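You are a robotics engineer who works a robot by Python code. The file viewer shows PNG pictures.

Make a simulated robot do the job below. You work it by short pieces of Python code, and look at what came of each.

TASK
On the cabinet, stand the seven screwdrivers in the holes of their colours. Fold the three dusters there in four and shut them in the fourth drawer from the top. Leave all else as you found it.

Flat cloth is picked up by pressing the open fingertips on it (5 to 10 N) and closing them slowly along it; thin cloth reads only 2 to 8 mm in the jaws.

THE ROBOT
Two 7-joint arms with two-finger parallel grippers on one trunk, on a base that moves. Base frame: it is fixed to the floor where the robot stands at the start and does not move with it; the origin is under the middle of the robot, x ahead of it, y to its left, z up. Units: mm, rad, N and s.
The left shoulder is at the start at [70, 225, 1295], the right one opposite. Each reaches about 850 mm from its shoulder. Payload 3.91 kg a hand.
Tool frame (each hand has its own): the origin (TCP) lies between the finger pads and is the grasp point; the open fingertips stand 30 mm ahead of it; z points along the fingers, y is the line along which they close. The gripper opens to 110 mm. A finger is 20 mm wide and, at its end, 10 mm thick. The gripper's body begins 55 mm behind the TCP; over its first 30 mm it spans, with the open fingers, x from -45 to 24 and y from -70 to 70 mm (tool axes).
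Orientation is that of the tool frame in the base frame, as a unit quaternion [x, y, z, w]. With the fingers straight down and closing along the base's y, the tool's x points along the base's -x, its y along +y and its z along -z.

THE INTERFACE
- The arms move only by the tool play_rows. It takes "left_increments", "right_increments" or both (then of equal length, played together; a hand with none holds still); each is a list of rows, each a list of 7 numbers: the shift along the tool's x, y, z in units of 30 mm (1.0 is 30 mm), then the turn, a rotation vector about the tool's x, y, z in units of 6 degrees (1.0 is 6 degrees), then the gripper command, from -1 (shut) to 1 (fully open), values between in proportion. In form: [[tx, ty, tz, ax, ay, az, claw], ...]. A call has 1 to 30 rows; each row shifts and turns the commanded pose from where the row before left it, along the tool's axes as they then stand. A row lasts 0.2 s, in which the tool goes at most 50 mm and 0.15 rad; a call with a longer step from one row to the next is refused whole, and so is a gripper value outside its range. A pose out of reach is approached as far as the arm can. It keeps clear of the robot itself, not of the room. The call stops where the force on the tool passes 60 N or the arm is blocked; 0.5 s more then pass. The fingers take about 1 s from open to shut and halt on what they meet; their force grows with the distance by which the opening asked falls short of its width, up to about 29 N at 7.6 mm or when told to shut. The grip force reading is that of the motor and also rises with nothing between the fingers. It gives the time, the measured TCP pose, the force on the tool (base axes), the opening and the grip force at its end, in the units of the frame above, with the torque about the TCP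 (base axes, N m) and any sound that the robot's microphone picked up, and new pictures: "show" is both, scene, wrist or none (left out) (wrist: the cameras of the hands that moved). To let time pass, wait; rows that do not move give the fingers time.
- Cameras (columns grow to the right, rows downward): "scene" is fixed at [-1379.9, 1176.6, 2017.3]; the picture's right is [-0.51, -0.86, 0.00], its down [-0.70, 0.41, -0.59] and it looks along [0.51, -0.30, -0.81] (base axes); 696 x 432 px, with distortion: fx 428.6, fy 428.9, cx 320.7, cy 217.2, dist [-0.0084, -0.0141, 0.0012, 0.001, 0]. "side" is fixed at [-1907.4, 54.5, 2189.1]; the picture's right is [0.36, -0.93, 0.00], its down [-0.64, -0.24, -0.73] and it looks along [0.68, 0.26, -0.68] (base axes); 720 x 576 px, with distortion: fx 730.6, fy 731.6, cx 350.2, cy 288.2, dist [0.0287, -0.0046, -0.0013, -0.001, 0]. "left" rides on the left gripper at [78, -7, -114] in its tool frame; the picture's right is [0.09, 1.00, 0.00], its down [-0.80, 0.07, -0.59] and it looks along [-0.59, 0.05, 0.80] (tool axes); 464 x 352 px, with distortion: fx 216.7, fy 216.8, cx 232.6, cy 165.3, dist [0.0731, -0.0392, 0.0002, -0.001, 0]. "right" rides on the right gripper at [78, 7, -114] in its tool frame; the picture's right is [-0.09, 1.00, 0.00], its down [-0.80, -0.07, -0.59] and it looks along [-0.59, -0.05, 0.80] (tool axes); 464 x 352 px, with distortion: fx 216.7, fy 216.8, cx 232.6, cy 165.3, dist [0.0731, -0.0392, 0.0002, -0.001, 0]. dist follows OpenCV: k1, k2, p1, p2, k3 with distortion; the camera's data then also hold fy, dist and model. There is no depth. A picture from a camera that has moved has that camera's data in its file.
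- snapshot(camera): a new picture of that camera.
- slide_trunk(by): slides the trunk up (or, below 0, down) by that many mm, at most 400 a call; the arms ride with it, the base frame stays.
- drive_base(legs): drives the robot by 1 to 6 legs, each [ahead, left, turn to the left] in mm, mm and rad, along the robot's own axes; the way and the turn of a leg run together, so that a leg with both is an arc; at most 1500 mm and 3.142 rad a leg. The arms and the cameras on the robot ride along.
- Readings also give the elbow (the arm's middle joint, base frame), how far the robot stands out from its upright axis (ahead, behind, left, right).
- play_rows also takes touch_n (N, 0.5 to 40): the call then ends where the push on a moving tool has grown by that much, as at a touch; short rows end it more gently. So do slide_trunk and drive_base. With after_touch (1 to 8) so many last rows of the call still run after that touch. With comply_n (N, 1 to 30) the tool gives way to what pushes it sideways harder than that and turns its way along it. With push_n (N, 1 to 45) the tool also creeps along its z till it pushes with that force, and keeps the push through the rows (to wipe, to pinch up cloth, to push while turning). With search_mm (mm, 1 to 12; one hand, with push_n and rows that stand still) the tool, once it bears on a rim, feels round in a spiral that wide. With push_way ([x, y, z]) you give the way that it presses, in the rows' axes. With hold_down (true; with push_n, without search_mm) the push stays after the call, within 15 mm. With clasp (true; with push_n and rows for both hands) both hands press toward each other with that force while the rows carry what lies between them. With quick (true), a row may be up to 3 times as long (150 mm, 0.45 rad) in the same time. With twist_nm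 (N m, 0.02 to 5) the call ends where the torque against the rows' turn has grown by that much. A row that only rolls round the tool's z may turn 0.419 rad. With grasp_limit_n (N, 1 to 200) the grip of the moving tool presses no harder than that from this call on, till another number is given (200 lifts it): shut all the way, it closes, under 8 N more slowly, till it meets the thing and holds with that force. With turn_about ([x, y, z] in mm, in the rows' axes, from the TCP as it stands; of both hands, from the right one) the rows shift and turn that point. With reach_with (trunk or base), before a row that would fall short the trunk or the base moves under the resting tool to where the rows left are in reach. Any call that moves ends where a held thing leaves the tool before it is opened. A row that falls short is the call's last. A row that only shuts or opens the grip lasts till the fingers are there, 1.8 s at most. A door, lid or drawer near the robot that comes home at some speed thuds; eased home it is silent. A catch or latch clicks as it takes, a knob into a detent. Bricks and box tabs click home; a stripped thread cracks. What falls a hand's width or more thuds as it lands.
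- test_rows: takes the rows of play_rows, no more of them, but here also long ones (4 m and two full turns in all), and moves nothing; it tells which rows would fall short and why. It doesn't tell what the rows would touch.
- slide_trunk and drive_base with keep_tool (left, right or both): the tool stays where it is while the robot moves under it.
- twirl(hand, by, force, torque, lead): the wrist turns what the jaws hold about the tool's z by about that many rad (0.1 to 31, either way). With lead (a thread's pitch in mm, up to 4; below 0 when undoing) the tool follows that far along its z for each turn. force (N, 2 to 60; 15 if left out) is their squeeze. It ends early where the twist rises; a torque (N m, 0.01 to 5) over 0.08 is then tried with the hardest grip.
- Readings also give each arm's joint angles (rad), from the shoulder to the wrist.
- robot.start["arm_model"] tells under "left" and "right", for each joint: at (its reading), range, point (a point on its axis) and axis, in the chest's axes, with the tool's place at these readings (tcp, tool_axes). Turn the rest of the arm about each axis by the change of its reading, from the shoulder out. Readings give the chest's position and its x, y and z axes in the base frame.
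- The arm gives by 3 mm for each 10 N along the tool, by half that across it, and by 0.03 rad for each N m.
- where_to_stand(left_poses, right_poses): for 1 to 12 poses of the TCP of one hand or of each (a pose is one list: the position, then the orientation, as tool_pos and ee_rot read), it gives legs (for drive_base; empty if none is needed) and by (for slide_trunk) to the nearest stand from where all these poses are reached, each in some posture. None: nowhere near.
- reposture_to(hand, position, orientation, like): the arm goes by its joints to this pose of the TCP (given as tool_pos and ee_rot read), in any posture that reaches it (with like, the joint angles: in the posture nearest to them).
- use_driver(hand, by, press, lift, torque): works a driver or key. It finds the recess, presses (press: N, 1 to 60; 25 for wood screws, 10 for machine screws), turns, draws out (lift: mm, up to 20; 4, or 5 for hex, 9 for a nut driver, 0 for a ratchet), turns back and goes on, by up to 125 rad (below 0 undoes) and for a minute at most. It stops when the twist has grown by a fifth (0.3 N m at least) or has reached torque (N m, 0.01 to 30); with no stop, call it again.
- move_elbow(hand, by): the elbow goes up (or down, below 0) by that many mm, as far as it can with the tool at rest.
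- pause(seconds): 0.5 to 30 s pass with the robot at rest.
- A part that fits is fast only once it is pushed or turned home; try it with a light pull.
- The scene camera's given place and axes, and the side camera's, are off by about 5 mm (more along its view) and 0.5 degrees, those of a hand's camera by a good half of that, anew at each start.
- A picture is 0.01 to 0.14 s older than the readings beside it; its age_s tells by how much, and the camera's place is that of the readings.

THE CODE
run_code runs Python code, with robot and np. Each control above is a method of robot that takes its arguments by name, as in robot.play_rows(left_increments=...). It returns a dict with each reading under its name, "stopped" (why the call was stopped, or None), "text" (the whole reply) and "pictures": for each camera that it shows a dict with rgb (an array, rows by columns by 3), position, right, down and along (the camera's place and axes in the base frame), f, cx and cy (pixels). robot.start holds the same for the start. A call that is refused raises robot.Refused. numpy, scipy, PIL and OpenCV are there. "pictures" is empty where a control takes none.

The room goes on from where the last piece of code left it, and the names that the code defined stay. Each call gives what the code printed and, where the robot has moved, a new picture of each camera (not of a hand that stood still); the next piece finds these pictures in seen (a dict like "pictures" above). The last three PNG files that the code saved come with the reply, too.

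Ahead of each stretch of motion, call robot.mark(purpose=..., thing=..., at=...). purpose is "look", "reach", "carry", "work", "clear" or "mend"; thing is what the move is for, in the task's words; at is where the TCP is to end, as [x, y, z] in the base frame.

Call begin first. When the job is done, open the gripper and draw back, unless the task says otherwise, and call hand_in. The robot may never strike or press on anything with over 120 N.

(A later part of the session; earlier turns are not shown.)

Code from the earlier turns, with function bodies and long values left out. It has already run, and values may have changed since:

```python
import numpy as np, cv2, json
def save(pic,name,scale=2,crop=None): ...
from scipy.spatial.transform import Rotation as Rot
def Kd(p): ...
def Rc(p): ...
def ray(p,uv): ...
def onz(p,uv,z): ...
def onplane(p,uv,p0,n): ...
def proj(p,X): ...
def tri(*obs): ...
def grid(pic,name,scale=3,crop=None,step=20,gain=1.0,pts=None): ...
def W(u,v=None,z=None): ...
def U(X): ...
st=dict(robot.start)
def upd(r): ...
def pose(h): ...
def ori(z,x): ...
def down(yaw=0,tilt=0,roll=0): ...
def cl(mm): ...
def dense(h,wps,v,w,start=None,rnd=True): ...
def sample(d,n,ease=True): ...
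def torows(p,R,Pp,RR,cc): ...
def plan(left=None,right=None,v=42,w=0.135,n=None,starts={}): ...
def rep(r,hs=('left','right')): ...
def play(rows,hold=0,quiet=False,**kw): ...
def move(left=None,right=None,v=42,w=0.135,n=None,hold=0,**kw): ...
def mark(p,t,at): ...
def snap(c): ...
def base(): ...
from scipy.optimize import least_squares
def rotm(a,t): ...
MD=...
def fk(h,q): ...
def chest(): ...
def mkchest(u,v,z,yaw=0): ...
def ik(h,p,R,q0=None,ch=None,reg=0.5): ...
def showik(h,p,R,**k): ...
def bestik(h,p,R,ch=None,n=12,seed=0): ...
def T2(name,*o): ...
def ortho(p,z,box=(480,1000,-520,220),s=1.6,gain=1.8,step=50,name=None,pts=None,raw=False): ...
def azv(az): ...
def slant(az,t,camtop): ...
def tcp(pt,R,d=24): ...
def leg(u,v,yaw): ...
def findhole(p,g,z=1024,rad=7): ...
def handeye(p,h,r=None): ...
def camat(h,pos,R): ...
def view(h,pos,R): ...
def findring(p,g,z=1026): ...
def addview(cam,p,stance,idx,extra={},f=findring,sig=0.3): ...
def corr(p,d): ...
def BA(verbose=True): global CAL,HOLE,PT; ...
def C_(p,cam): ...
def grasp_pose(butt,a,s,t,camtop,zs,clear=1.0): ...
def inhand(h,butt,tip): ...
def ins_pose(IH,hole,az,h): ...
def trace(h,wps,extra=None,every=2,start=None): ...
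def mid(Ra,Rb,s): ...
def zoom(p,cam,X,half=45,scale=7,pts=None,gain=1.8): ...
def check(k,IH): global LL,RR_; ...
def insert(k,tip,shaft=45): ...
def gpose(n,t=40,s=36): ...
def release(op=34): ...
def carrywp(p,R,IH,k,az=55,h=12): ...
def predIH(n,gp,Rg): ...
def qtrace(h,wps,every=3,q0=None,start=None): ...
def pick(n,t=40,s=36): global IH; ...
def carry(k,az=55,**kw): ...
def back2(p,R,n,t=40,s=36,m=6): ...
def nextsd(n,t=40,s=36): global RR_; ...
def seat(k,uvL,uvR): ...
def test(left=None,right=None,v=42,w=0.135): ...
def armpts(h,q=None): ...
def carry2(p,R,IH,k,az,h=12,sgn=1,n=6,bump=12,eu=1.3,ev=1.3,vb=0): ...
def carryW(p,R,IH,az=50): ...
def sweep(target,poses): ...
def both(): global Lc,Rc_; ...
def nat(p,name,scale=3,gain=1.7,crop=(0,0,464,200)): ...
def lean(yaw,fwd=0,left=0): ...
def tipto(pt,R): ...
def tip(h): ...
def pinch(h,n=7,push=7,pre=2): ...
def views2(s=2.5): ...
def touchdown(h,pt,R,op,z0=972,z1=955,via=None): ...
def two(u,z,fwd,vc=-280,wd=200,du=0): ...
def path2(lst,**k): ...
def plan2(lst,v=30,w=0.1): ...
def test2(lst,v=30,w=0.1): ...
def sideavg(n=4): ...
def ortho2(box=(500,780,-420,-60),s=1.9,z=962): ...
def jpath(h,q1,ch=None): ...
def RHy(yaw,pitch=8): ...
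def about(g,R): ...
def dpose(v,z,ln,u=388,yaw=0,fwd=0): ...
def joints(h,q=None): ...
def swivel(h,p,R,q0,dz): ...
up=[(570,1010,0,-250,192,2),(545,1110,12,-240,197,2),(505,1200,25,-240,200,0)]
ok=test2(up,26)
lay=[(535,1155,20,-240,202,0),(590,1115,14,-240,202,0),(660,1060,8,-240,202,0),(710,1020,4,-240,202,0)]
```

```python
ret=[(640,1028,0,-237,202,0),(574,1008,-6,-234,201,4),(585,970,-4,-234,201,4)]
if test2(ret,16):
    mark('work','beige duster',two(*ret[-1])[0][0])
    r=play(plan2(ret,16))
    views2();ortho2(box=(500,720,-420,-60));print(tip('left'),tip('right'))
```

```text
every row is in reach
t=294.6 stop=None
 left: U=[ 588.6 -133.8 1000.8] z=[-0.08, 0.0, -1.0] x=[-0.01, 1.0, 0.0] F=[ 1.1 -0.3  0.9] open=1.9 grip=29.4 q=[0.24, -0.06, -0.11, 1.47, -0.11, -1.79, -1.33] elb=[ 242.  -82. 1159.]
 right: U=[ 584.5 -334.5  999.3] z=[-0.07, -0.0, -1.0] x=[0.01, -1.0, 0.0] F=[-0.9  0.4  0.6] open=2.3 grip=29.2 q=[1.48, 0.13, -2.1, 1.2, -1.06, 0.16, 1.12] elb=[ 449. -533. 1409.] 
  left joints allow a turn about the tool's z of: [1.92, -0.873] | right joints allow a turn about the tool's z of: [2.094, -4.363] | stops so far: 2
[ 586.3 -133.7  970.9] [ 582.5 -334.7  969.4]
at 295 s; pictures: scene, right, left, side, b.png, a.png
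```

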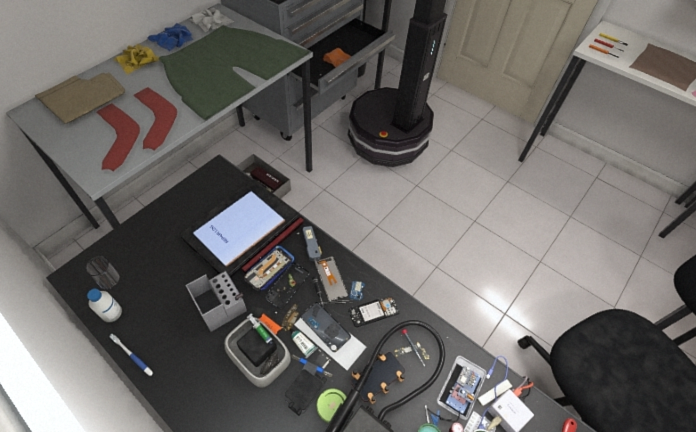

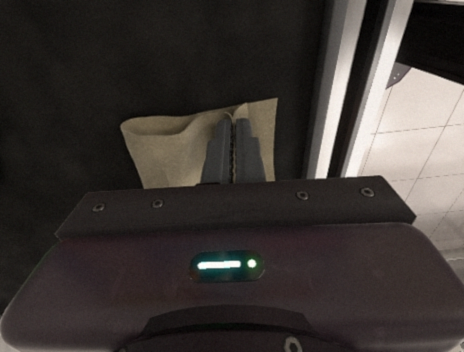

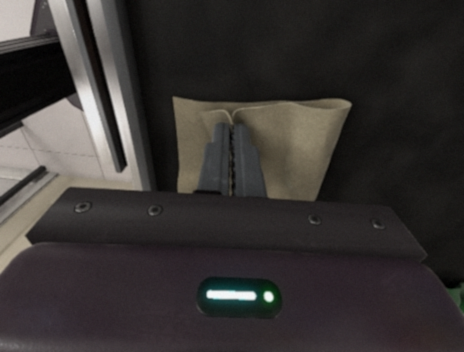

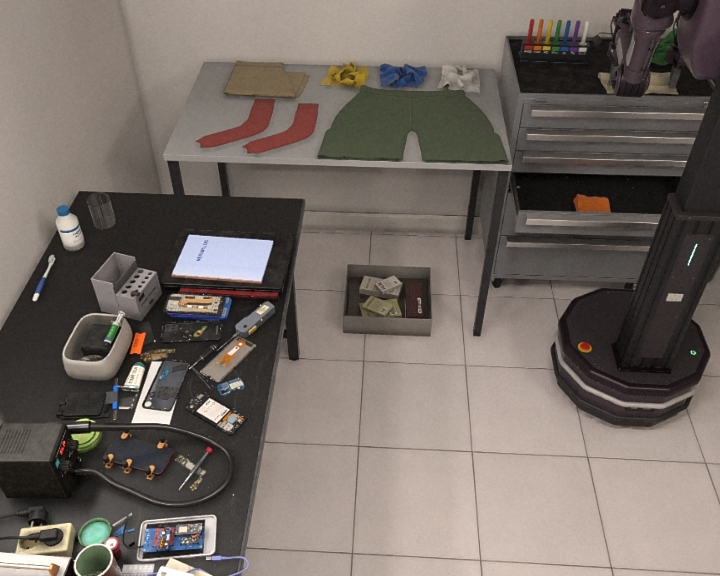

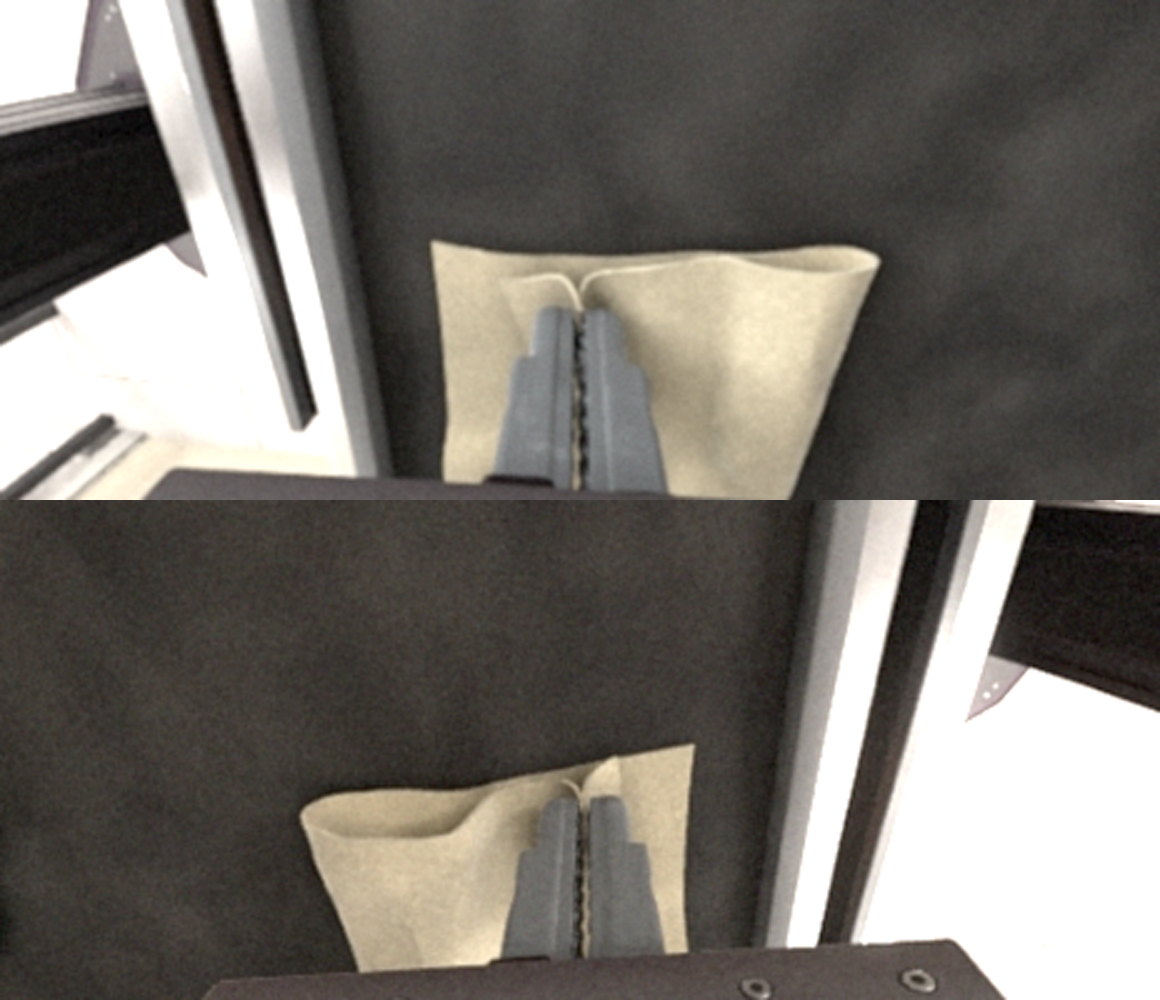

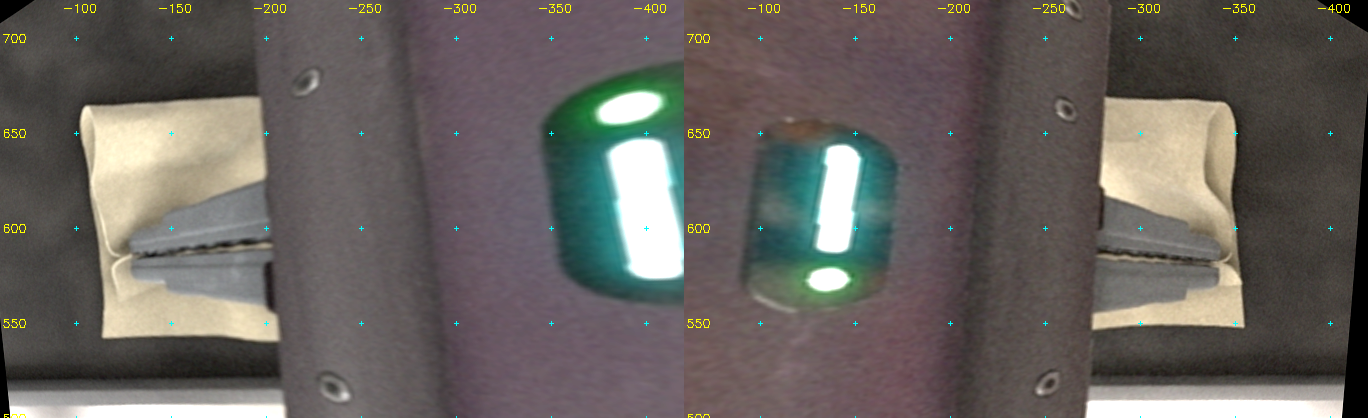

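```python
Rl,Rr2=lean(-90,-2),lean(90,-2)
mark('clear','beige duster',tipto((572,-134,1010),Rl))
r=move(left=[(tipto((584,-134,966),Rl),Rl,cl(10)),(tipto((573,-134,965.5),Rl),Rl,cl(36))],right=[(tipto((581,-335,966),Rr2),Rr2,cl(10)),(tipto((570,-335,965.5),Rr2),Rr2,cl(36))],v=4,hold=2)
views2();ortho2(box=(500,720,-420,-60));print(tip('left'),tip('right'))
```

```text
t=296.4 stop=None
 left: U=[ 575.1 -133.6  995. ] z=[-0.03, -0.0, -1.0] x=[0.01, 1.0, -0.0] F=[ 1.7 -0.5  0.6] open=36.5 grip=0.0 q=[0.17, -0.05, -0.12, 1.55, -0.12, -1.75, -1.33] elb=[ 222.  -79. 1153.]
 right: U=[ 572.  -334.5  995.8] z=[-0.04, -0.0, -1.0] x=[-0.0, -1.0, 0.0] F=[1.4 0.3 1.2] open=36.1 grip=0.1 q=[1.48, 0.16, -2.09, 1.29, -1.04, 0.09, 1.16] elb=[ 447. -545. 1408.] 
  left joints allow a turn about the tool's z of: [2.094, -1.047] | right joints allow a turn about the tool's z of: [2.094, -4.363] | stops so far: 2
[ 574.1 -133.7  965. ] [ 570.9 -334.6  965.8]
at 296 s; pictures: scene, right, left, side, b.png, a.png
```

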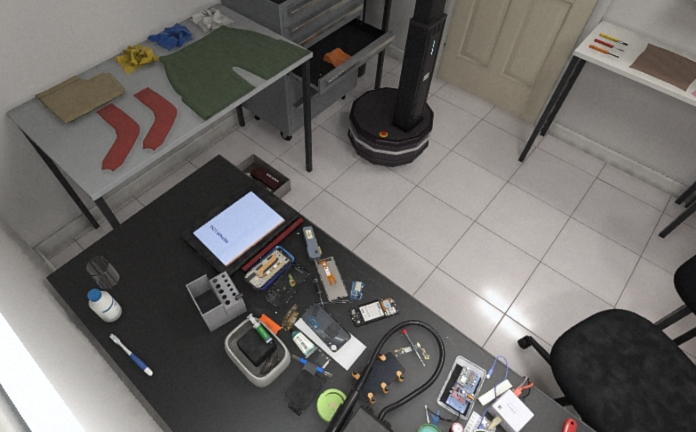

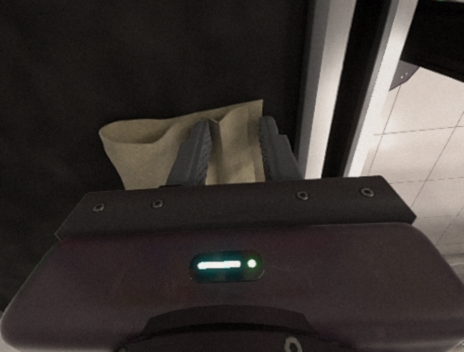

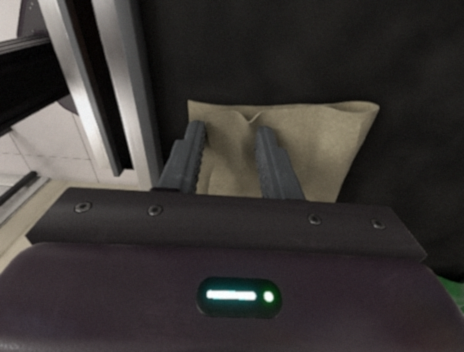

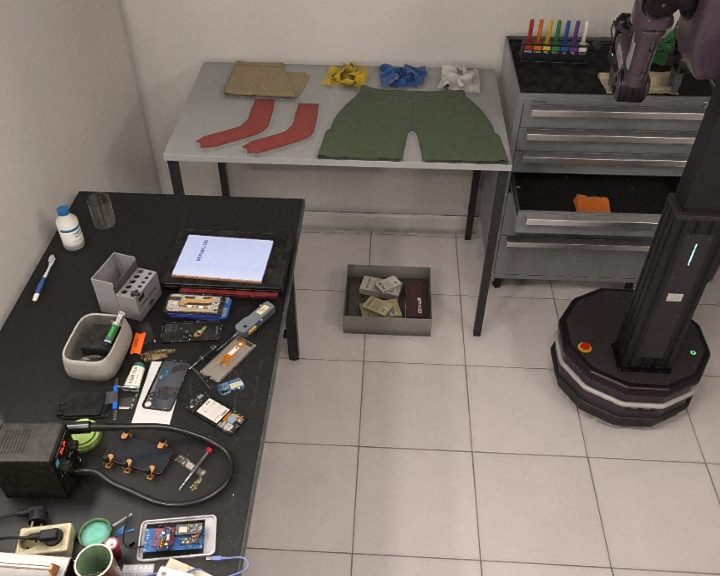

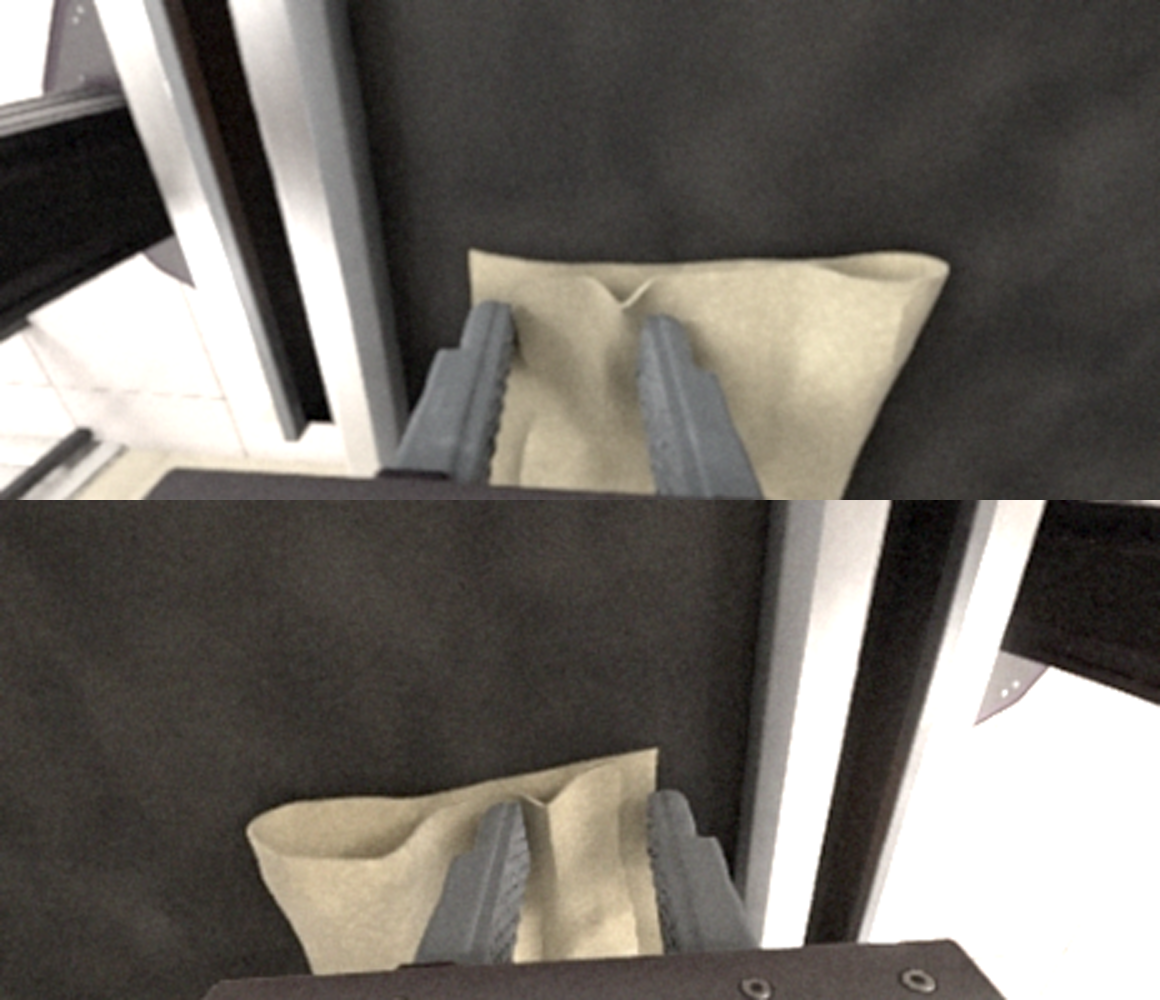

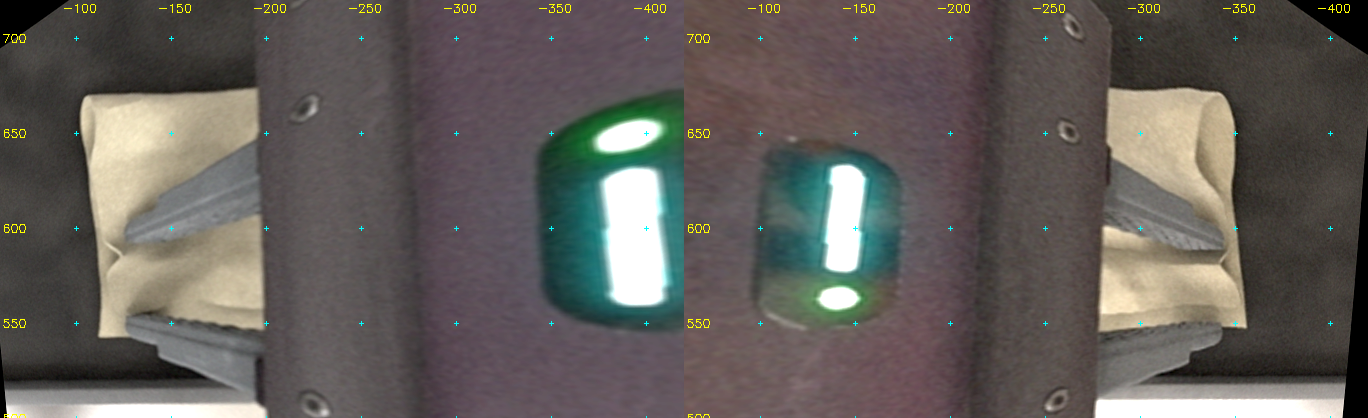

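```python
Rl,Rr2=lean(-90,-2),lean(90,-2)
L=[(tipto((574,-134,1000),Rl),Rl,cl(38)),(tipto((590,-175,1060),lean(-50)),lean(-50),cl(48)),(tipto((606,-230,1045),lean(0)),lean(0),cl(52))]
Rw=[(tipto((571,-335,1000),Rr2),Rr2,cl(36)),(tipto((610,-420,1070),lean(90)),lean(90),cl(34)),(tipto((650,-450,1100),lean(90,10)),lean(90,10),cl(32))]
r=test(left=L,right=Rw,v=30)
if 'every' in r['text']:
    mark('reach','beige duster',L[-1][0])
    r=move(left=L,right=Rw,v=30)
    views2();ortho2(box=(500,960,-500,-60),s=1.4)
```

```text
14 left hand would fall short: row 9, 10, 11, 12, 13, 14 (row 9: the arm would meet the robot's body; short by 9.0 mm and 0.14 rad; another posture of the arm reaches the last pose; with reach_with the robot looks for a place from which the rows are in reach)
at 296 s; pictures: scene, side
```

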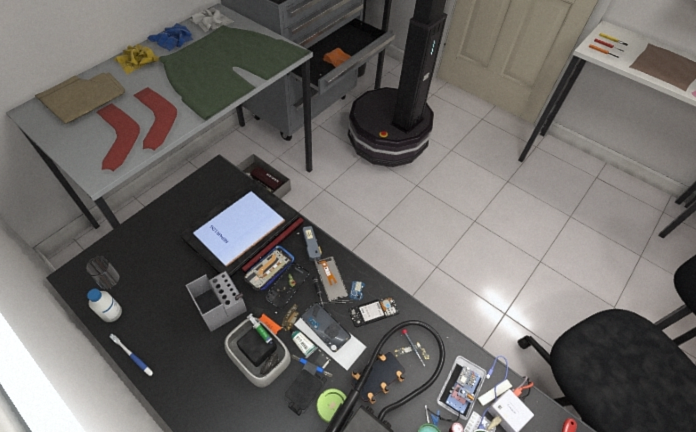

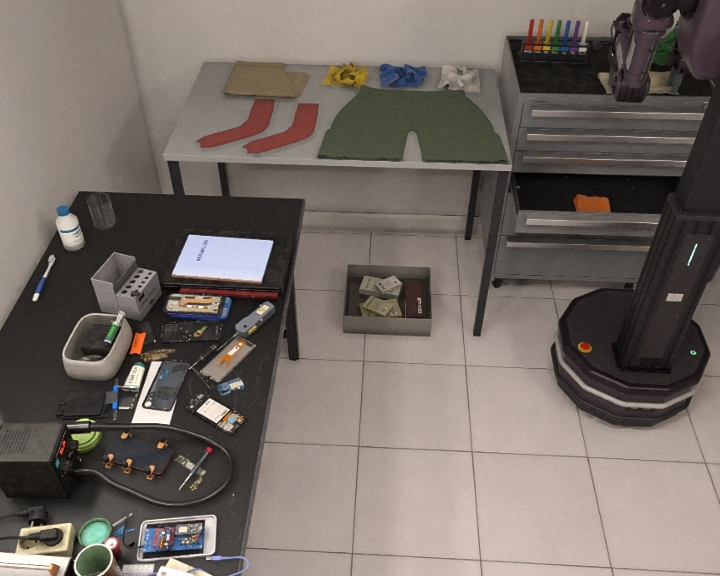

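```python
Rl,Rr2=lean(-90,-2),lean(90,-2)
L=[(tipto((574,-134,1000),Rl),Rl,cl(36)),(tipto((590,-70,1060),lean(-90,5)),lean(-90,5),cl(34)),(tipto((610,-30,1090),lean(-90,12,-12)),lean(-90,12,-12),cl(32))]
Rw=[(tipto((571,-335,1000),Rr2),Rr2,cl(38)),(tipto((590,-295,1050),lean(50)),lean(50),cl(48)),(tipto((606,-232,1035),lean(0)),lean(0),cl(52))]
r=test(left=L,right=Rw,v=30)
if 'every' in r['text']:
    mark('reach','beige duster',Rw[-1][0])
    r=move(left=L,right=Rw,v=30)
    views2();ortho2(box=(500,760,-420,-60),s=1.9)
```

```text
14 every row is in reach
t=300.5 stop=None
 left: U=[ 603.   -22.5 1117.8] z=[0.2, -0.21, -0.96] x=[0.04, 0.98, -0.21] F=[ 2.  -1.  -0.6] open=33.4 grip=0.0 q=[0.27, -0.17, 0.31, 1.82, 0.07, -1.89, -1.93] elb=[ 249. -108. 1164.]
 right: U=[ 605.2 -232.2 1064.2] z=[0.0, 0.0, -1.0] x=[-1.0, -0.0, -0.0] F=[-0.4  1.2 -0.1] open=52.1 grip=0.2 q=[1.47, -0.1, -1.85, 0.96, -1.29, 0.07, 2.65] elb=[ 445. -462. 1408.] 
  left joints allow a turn about the tool's z of: [0.0, -1.396] | right joints allow a turn about the tool's z of: [0.524, -6.109] | stops so far: 2
at 300 s; pictures: scene, right, left, side, b.png, a.png
```

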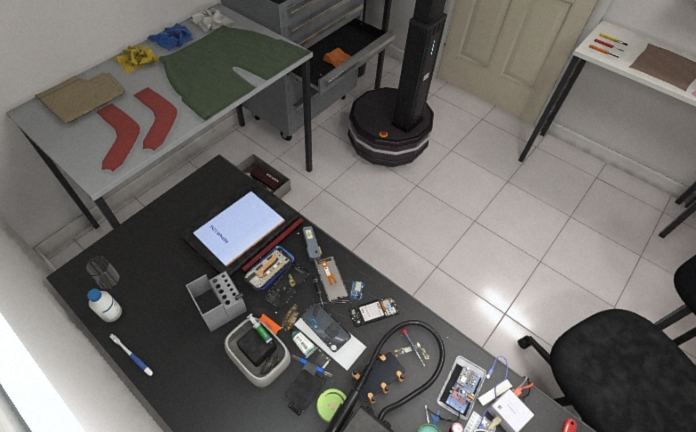

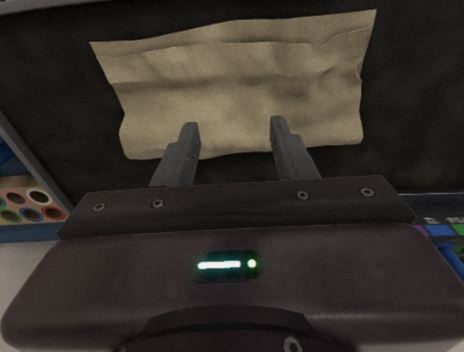

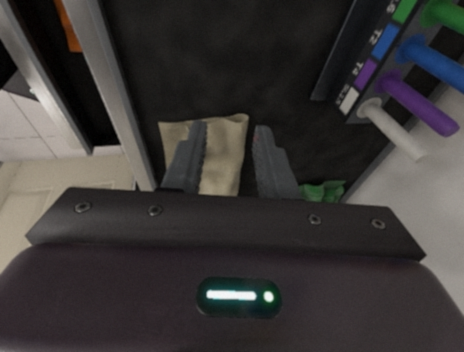

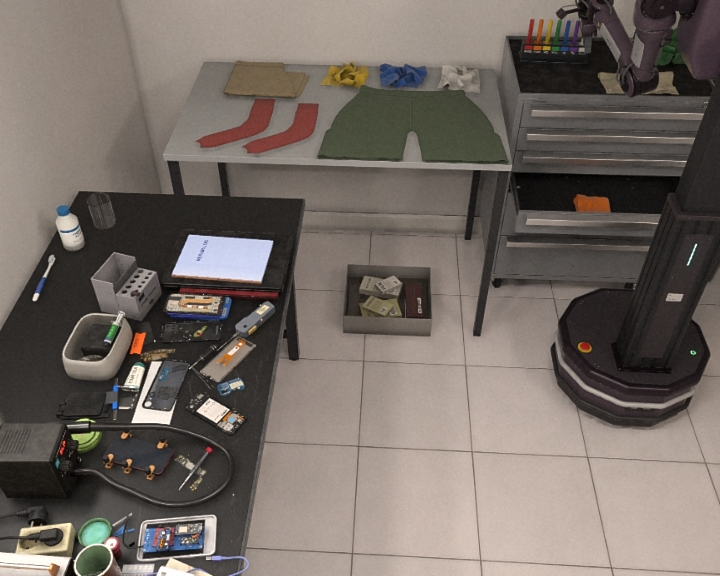

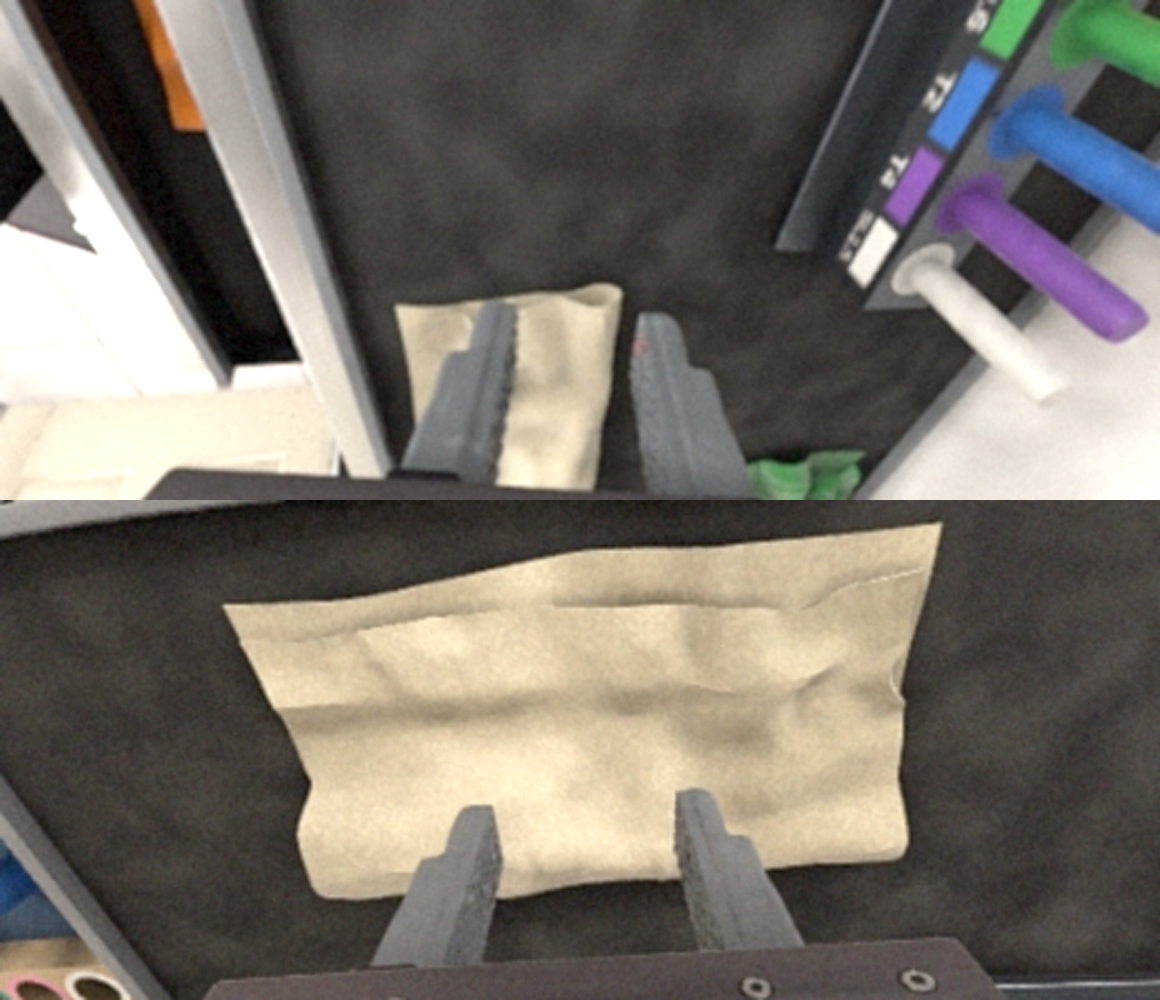

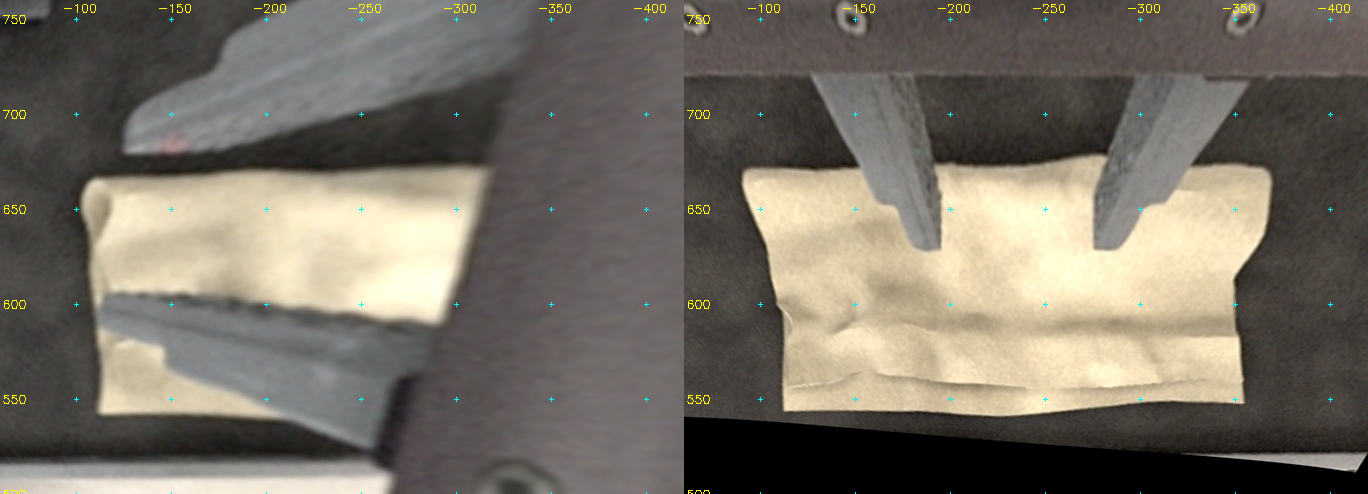

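```python
R=lean(0)
r=touchdown('right',(606,-232),R,52,z0=974,z1=956)
mark('work','beige duster',pose('right')[0])
r=pinch('right',n=9,push=8)
views2()
```

```text
touch [ 607.3 -231.7  962.2] True [0.0, 0.2, 1.9]
t=307.5 stop=None
 right: U=[ 607.1 -231.4  993.1] z=[0.0, 0.0, -1.0] x=[-1.0, 0.0, -0.0] F=[-0.1  1.3  7.5] open=3.4 grip=13.9 q=[1.32, -0.19, -1.92, 0.74, -1.18, 0.04, 2.56] elb=[ 431. -437. 1366.] 
  right joints allow a turn about the tool's z of: [1.396, -6.109] | stops so far: 2
[ 607.2 -231.4  963.1]
at 308 s; pictures: scene, right, side, b.png
```

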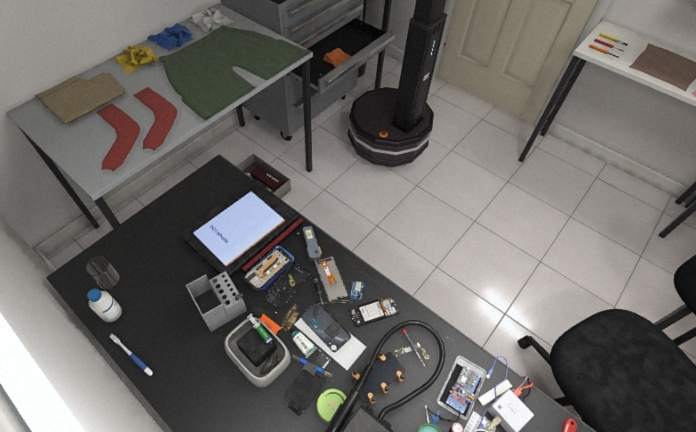

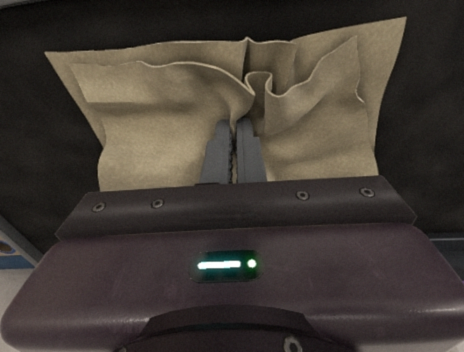

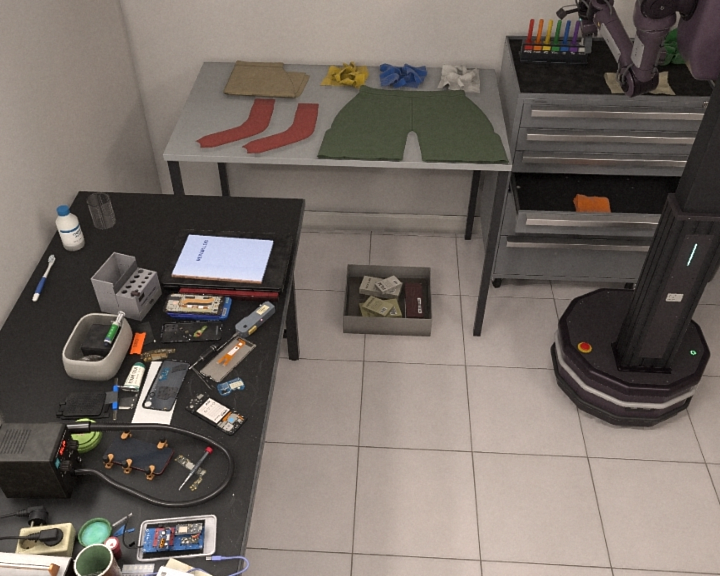

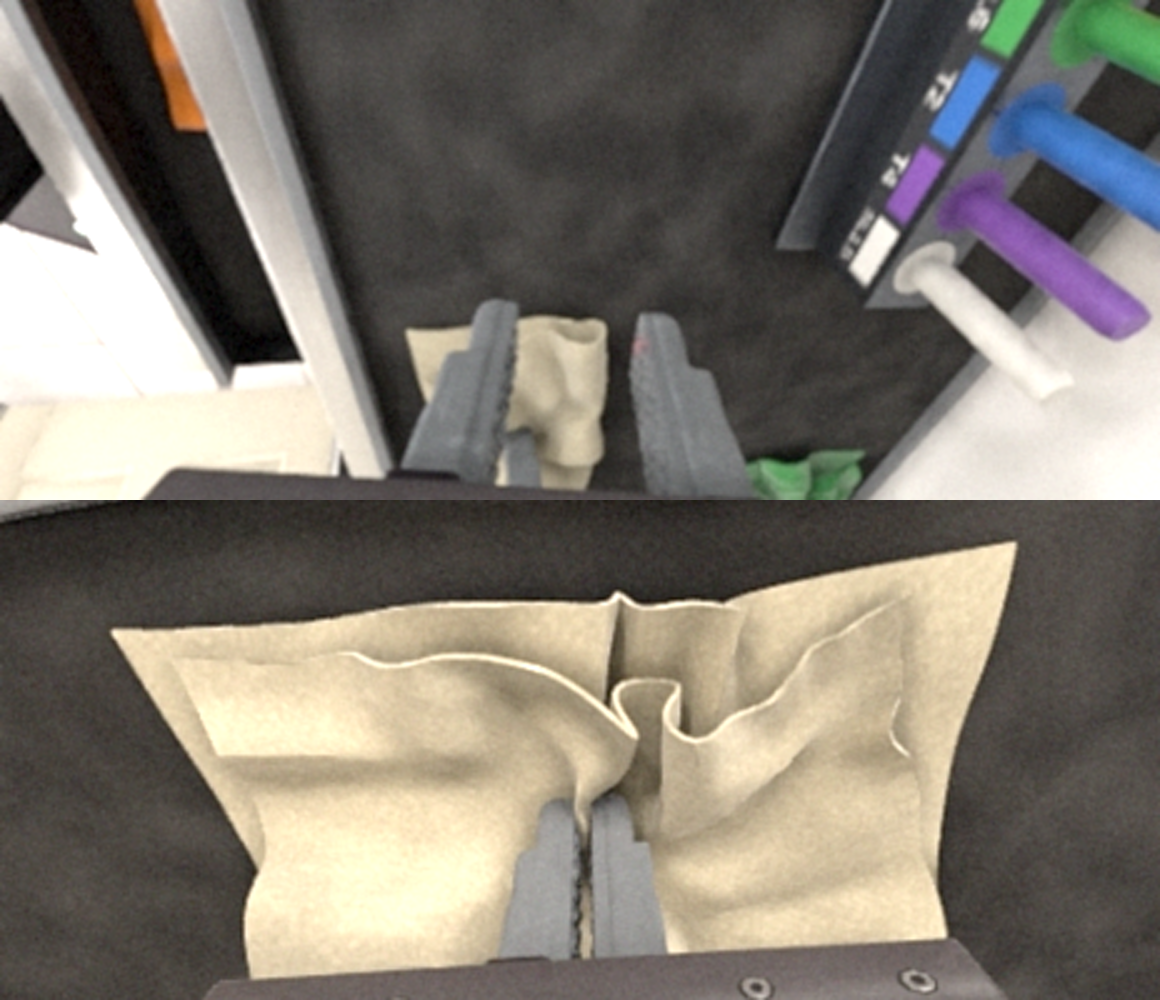

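```python
R=lean(0)
mark('work','beige duster',tipto((600,-232,1090),R))
r=play({'right_increments':[[0,0,0,0,0,0,-1],[0,0,-0.08,0,0,0,-1]]},quiet=True);print(r['right_opening'],r['right_grip_force'])
r=move(right=[(tipto((606,-232,990),R),R,-1,8),(tipto((600,-232,1090),R),R,-1,18)],hold=1)
views2();p=sideavg();grid(p,'c.png',4,(560,0,720,140))
```

```text
3.0 29.2
t=310.9 stop=None
 right: U=[ 599.5 -232.8 1119.3] z=[-0.0, -0.01, -1.0] x=[-1.0, -0.0, 0.0] F=[-1.3  0.9 -0.6] open=3.0 grip=29.6 q=[1.62, -0.08, -1.87, 1.1, -1.32, 0.18, 2.75] elb=[ 449. -472. 1452.] 
  right joints allow a turn about the tool's z of: [0.349, -6.283] | stops so far: 2
at 312 s; pictures: scene, right, side, b.png, c.png
```

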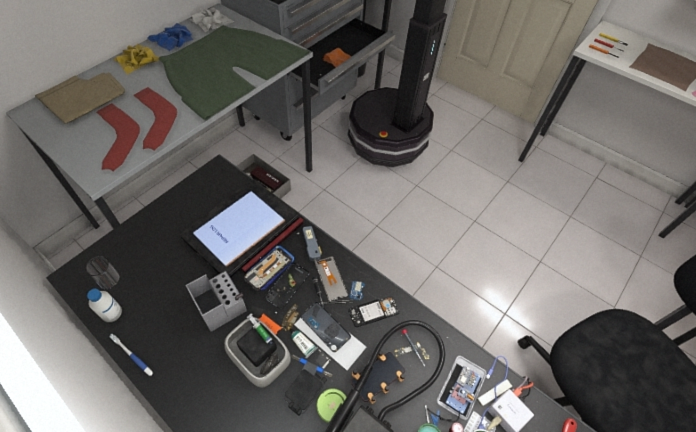

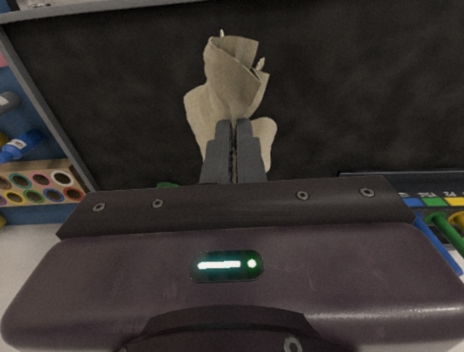

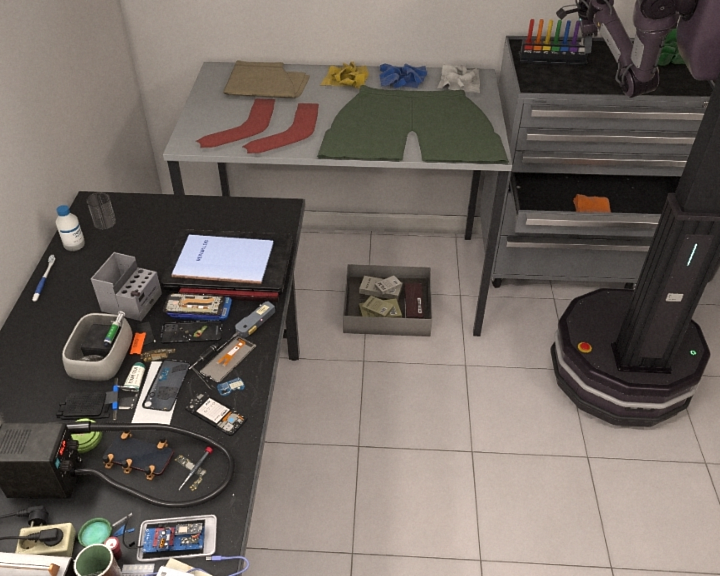

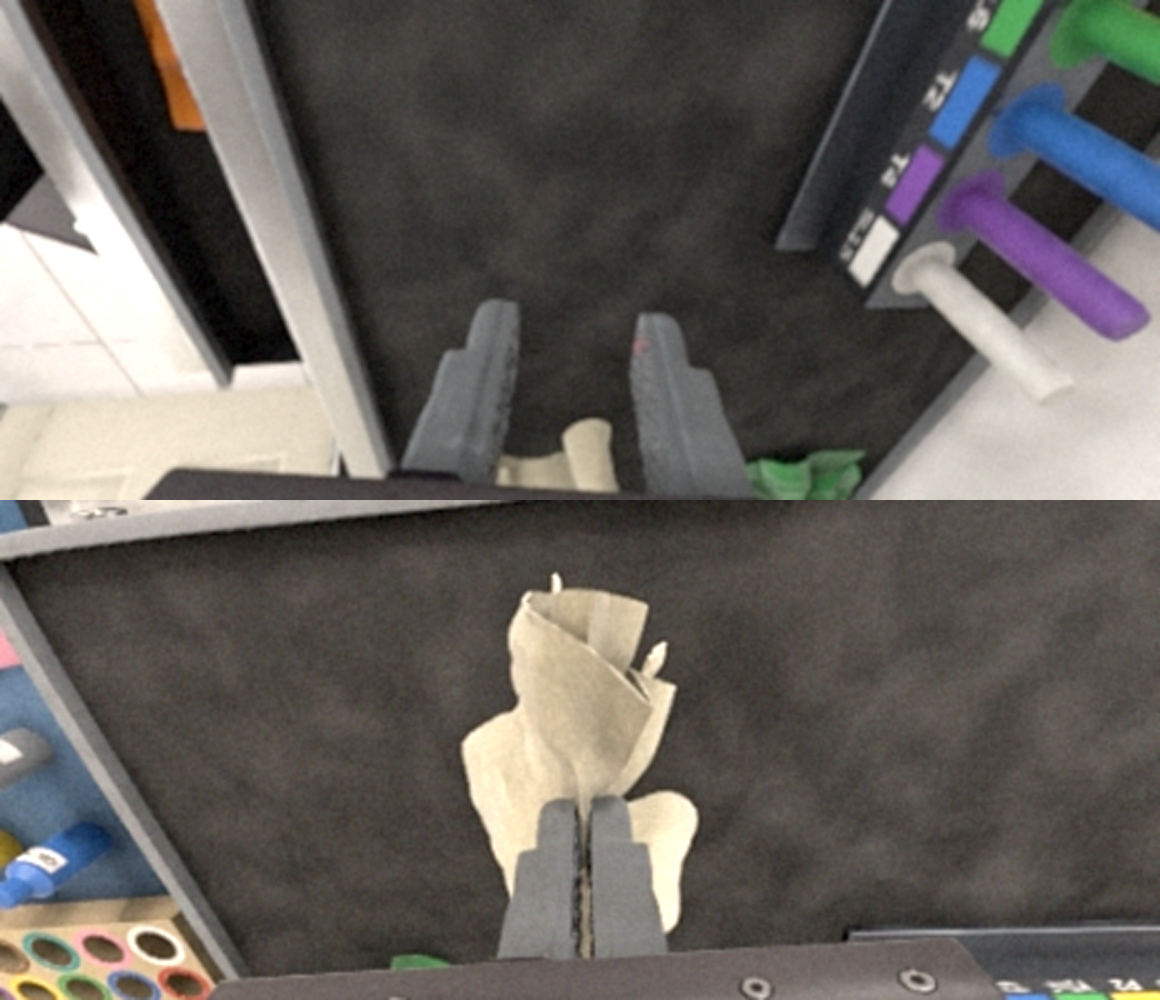

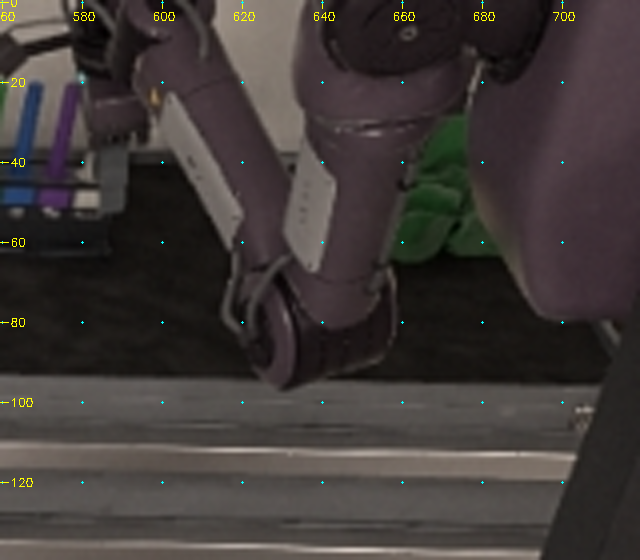

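```python
print(MD['right']['rng'].round(2).tolist()); print(U(chest()[0]))
for (v,z,ln,u) in [(-300,1090,-4,430),(-330,1090,-10,400),(-340,1090,-15,390)]:
    r=test(right=[dpose(-260,1095,-2,500)+(-1,),dpose(v,z,ln,u)+(-1,)],v=30)
ch=mkchest(149,-288.5,1230,0)
for a in [(-340,875,-15),(-364,790,-25),(-386,730,-33),(-464,745,-33),(-506,735,-33),(-510,690,-35),(-464,665,-35),(-404,640,-35),(-354,610,-35),(-320,583,-30)]:
    p,R=dpose(*a);print(a,end=' ');q=bestik('right',p,R,ch=ch,n=4)
```

```text
[[-1.15, 2.97], [-0.4, 2.57], [-2.57, 2.57], [0.03, 2.51], [-1.47, 1.47], [-2.01, 2.01], [-3.0, 3.0]]
[  87.6 -285.6 1443.1]
8 right hand would fall short: row 5, 6, 7, 8 (row 5: joint 5, 7 at its end (1 is at the shoulder); short by 18.0 mm and 0.017 rad; another posture of the arm reaches the last pose; with reach_with the robot looks for a place from which the rows are in reach)
9 right hand would fall short: row 5, 6, 7, 8, 9 (row 5: joint 5, 7 at its end (1 is at the shoulder); short by 26.0 mm and 0.035 rad; another posture of the arm reaches the last pose; with reach_with the robot looks for a place from which the rows are in reach)
9 right hand would fall short: row 4, 5, 6, 7, 8, 9 (row 4: joint 5, 7 at its end (1 is at the shoulder); short by 5.0 mm and 0.0 rad; another posture of the arm reaches the last pose; with reach_with the robot looks for a place from which the rows are in reach)
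(-340, 875, -15) right [-0.11, 0.41, -0.95, 2.37, 0.0, -1.99, 0.99] err 47.2 margin 0.00 elb [ 198. -619.  949.] wr [ 365. -323. 1070.]
(-364, 790, -25) right [0.0, 0.43, -1.08, 2.1, 0.0, -1.99, 1.08] err 28.8 margin 0.00 elb [ 228. -622.  950.] wr [ 377. -296.  983.]
(-386, 730, -33) right [0.09, 0.4, -1.19, 1.86, 0.0, -1.99, 1.15] err 17.0 margin 0.00 elb [ 249. -612.  948.] wr [ 383. -280.  912.]
(-464, 745, -33) right [-0.02, 0.6, -1.05, 2.04, 0.0, -1.99, 1.06] err 6.8 margin 0.00 elb [ 223. -669.  973.] wr [ 385. -350.  929.]
(-506, 735, -33) right [-0.09, 0.69, -0.97, 2.06, 0.0, -1.93, 1.01] err 0.1 margin 0.05 elb [ 207. -691.  987.] wr [ 388. -386.  919.]
(-510, 690, -35) right [-0.03, 0.65, -1.05, 1.9, 0.0, -1.85, 1.07] err 0.1 margin 0.14 elb [ 219. -683.  981.] wr [ 388. -384.  870.]
(-464, 665, -35) right [0.05, 0.51, -1.16, 1.75, -0.0, -1.85, 1.13] err 0.1 margin 0.13 elb [ 239. -645.  961.] wr [ 388. -338.  845.]
(-404, 640, -35) right [0.12, 0.32, -1.24, 1.54, -0.0, -1.85, 1.19] err 0.1 margin 0.14 elb [ 257. -591.  942.] wr [ 388. -278.  820.]
(-354, 610, -35) right [0.16, 0.14, -1.29, 1.29, 0.01, -1.79, 1.23] err 0.0 margin 0.20 elb [ 270. -536.  935.] wr [ 388. -228.  790.]
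(-320, 583, -30) right [0.16, 0.05, -1.27, 1.16, -0.04, -1.66, 1.27] err 0.0 margin 0.33 elb [ 270. -510.  934.] wr [ 388. -210.  773.]
at 312 s; pictures: scene, side
```

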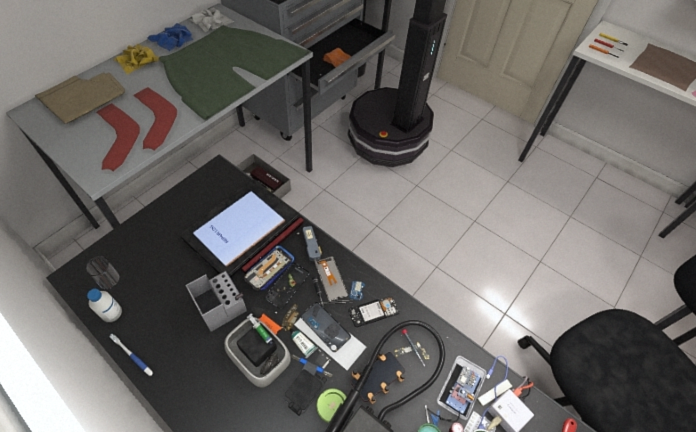

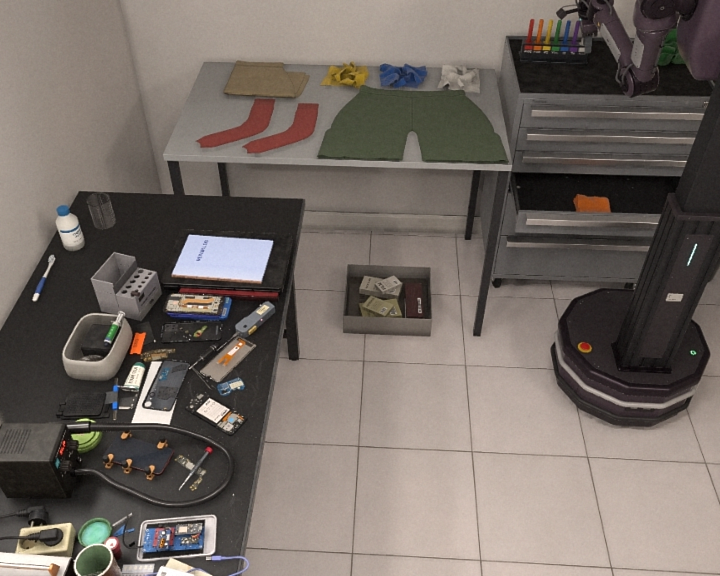

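```python
def sols(h,p,R,ch,q0,zs):
    c,C=ch;pc=C.T@(p-c);Rcx=C.T@R.as_matrix();m=MD[h];out=[]
    for z in zs:
        def f(q):
            a,b,jp,_=fk(h,q);return np.r_[a-pc,200*Rot.from_matrix(Rcx.T@b).as_rotvec(),0.3*(jp[3][2]+c[2]-z)]
        s=least_squares(f,np.clip(q0,m['rng'][:,0]+.011,m['rng'][:,1]-.011),bounds=(m['rng'][:,0]+.01,m['rng'][:,1]-.01),max_nfev=60)
        q=s.x;J=U(fk(h,q)[2]@C.T+c);e=np.linalg.norm(s.fun[:6])
        if e<1.5: print('    ',np.round(q,2).tolist(),'elb',J[3].round(),'j5',J[4].round(),'j6',J[5].round())
        q0=q
qn=np.array(st['right_joint angles'])
for chz,poses in [(1443,[(-232,1090,0,600),(-260,1095,-2,500),(-320,1090,-8,400)]),(1230,[(-232,1090,0,600),(-260,1095,-2,500),(-320,1060,-8,400),(-340,875,-10,388),(-386,730,-25,388),(-506,735,-25,388),(-464,665,-30,388),(-330,583,-30,388)])]:
    ch=mkchest(88,-286,chz,0)
    for a in poses:
        p,R=dpose(*a);print(chz,a);sols('right',p,R,ch,qn,chz+np.array([50,0,-60,-120,-180,-240,-280]))
```

```text
1443 (-232, 1090, 0, 600)
     [1.77, -0.13, -2.14, 1.18, -1.09, 0.41, 2.92] elb [ 447. -456. 1493.] j5 [ 571. -226. 1379.] j6 [ 600. -232. 1310.]
     [1.59, -0.07, -1.83, 1.08, -1.35, 0.13, 2.73] elb [ 454. -472. 1443.] j5 [ 591. -228. 1384.] j6 [ 600. -232. 1310.]
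1443 (-260, 1095, -2, 500)
1443 (-320, 1090, -8, 400)
1230 (-232, 1090, 0, 600)
1230 (-260, 1095, -2, 500)
1230 (-320, 1060, -8, 400)
1230 (-340, 875, -10, 388)
1230 (-386, 730, -25, 388)
1230 (-506, 735, -25, 388)
1230 (-464, 665, -30, 388)
1230 (-330, 583, -30, 388)
     [0.59, -0.2, -1.51, 0.63, -1.34, -1.1, 2.52] elb [ 319. -433.  990.] j5 [ 442. -237.  823.] j6 [ 388. -220.  774.]
     [0.33, -0.04, -1.1, 0.92, -0.85, -1.56, 1.87] elb [ 260. -481.  950.] j5 [ 410. -282.  810.] j6 [ 388. -220.  774.]
at 312 s; pictures: none, as the robot has not moved
```

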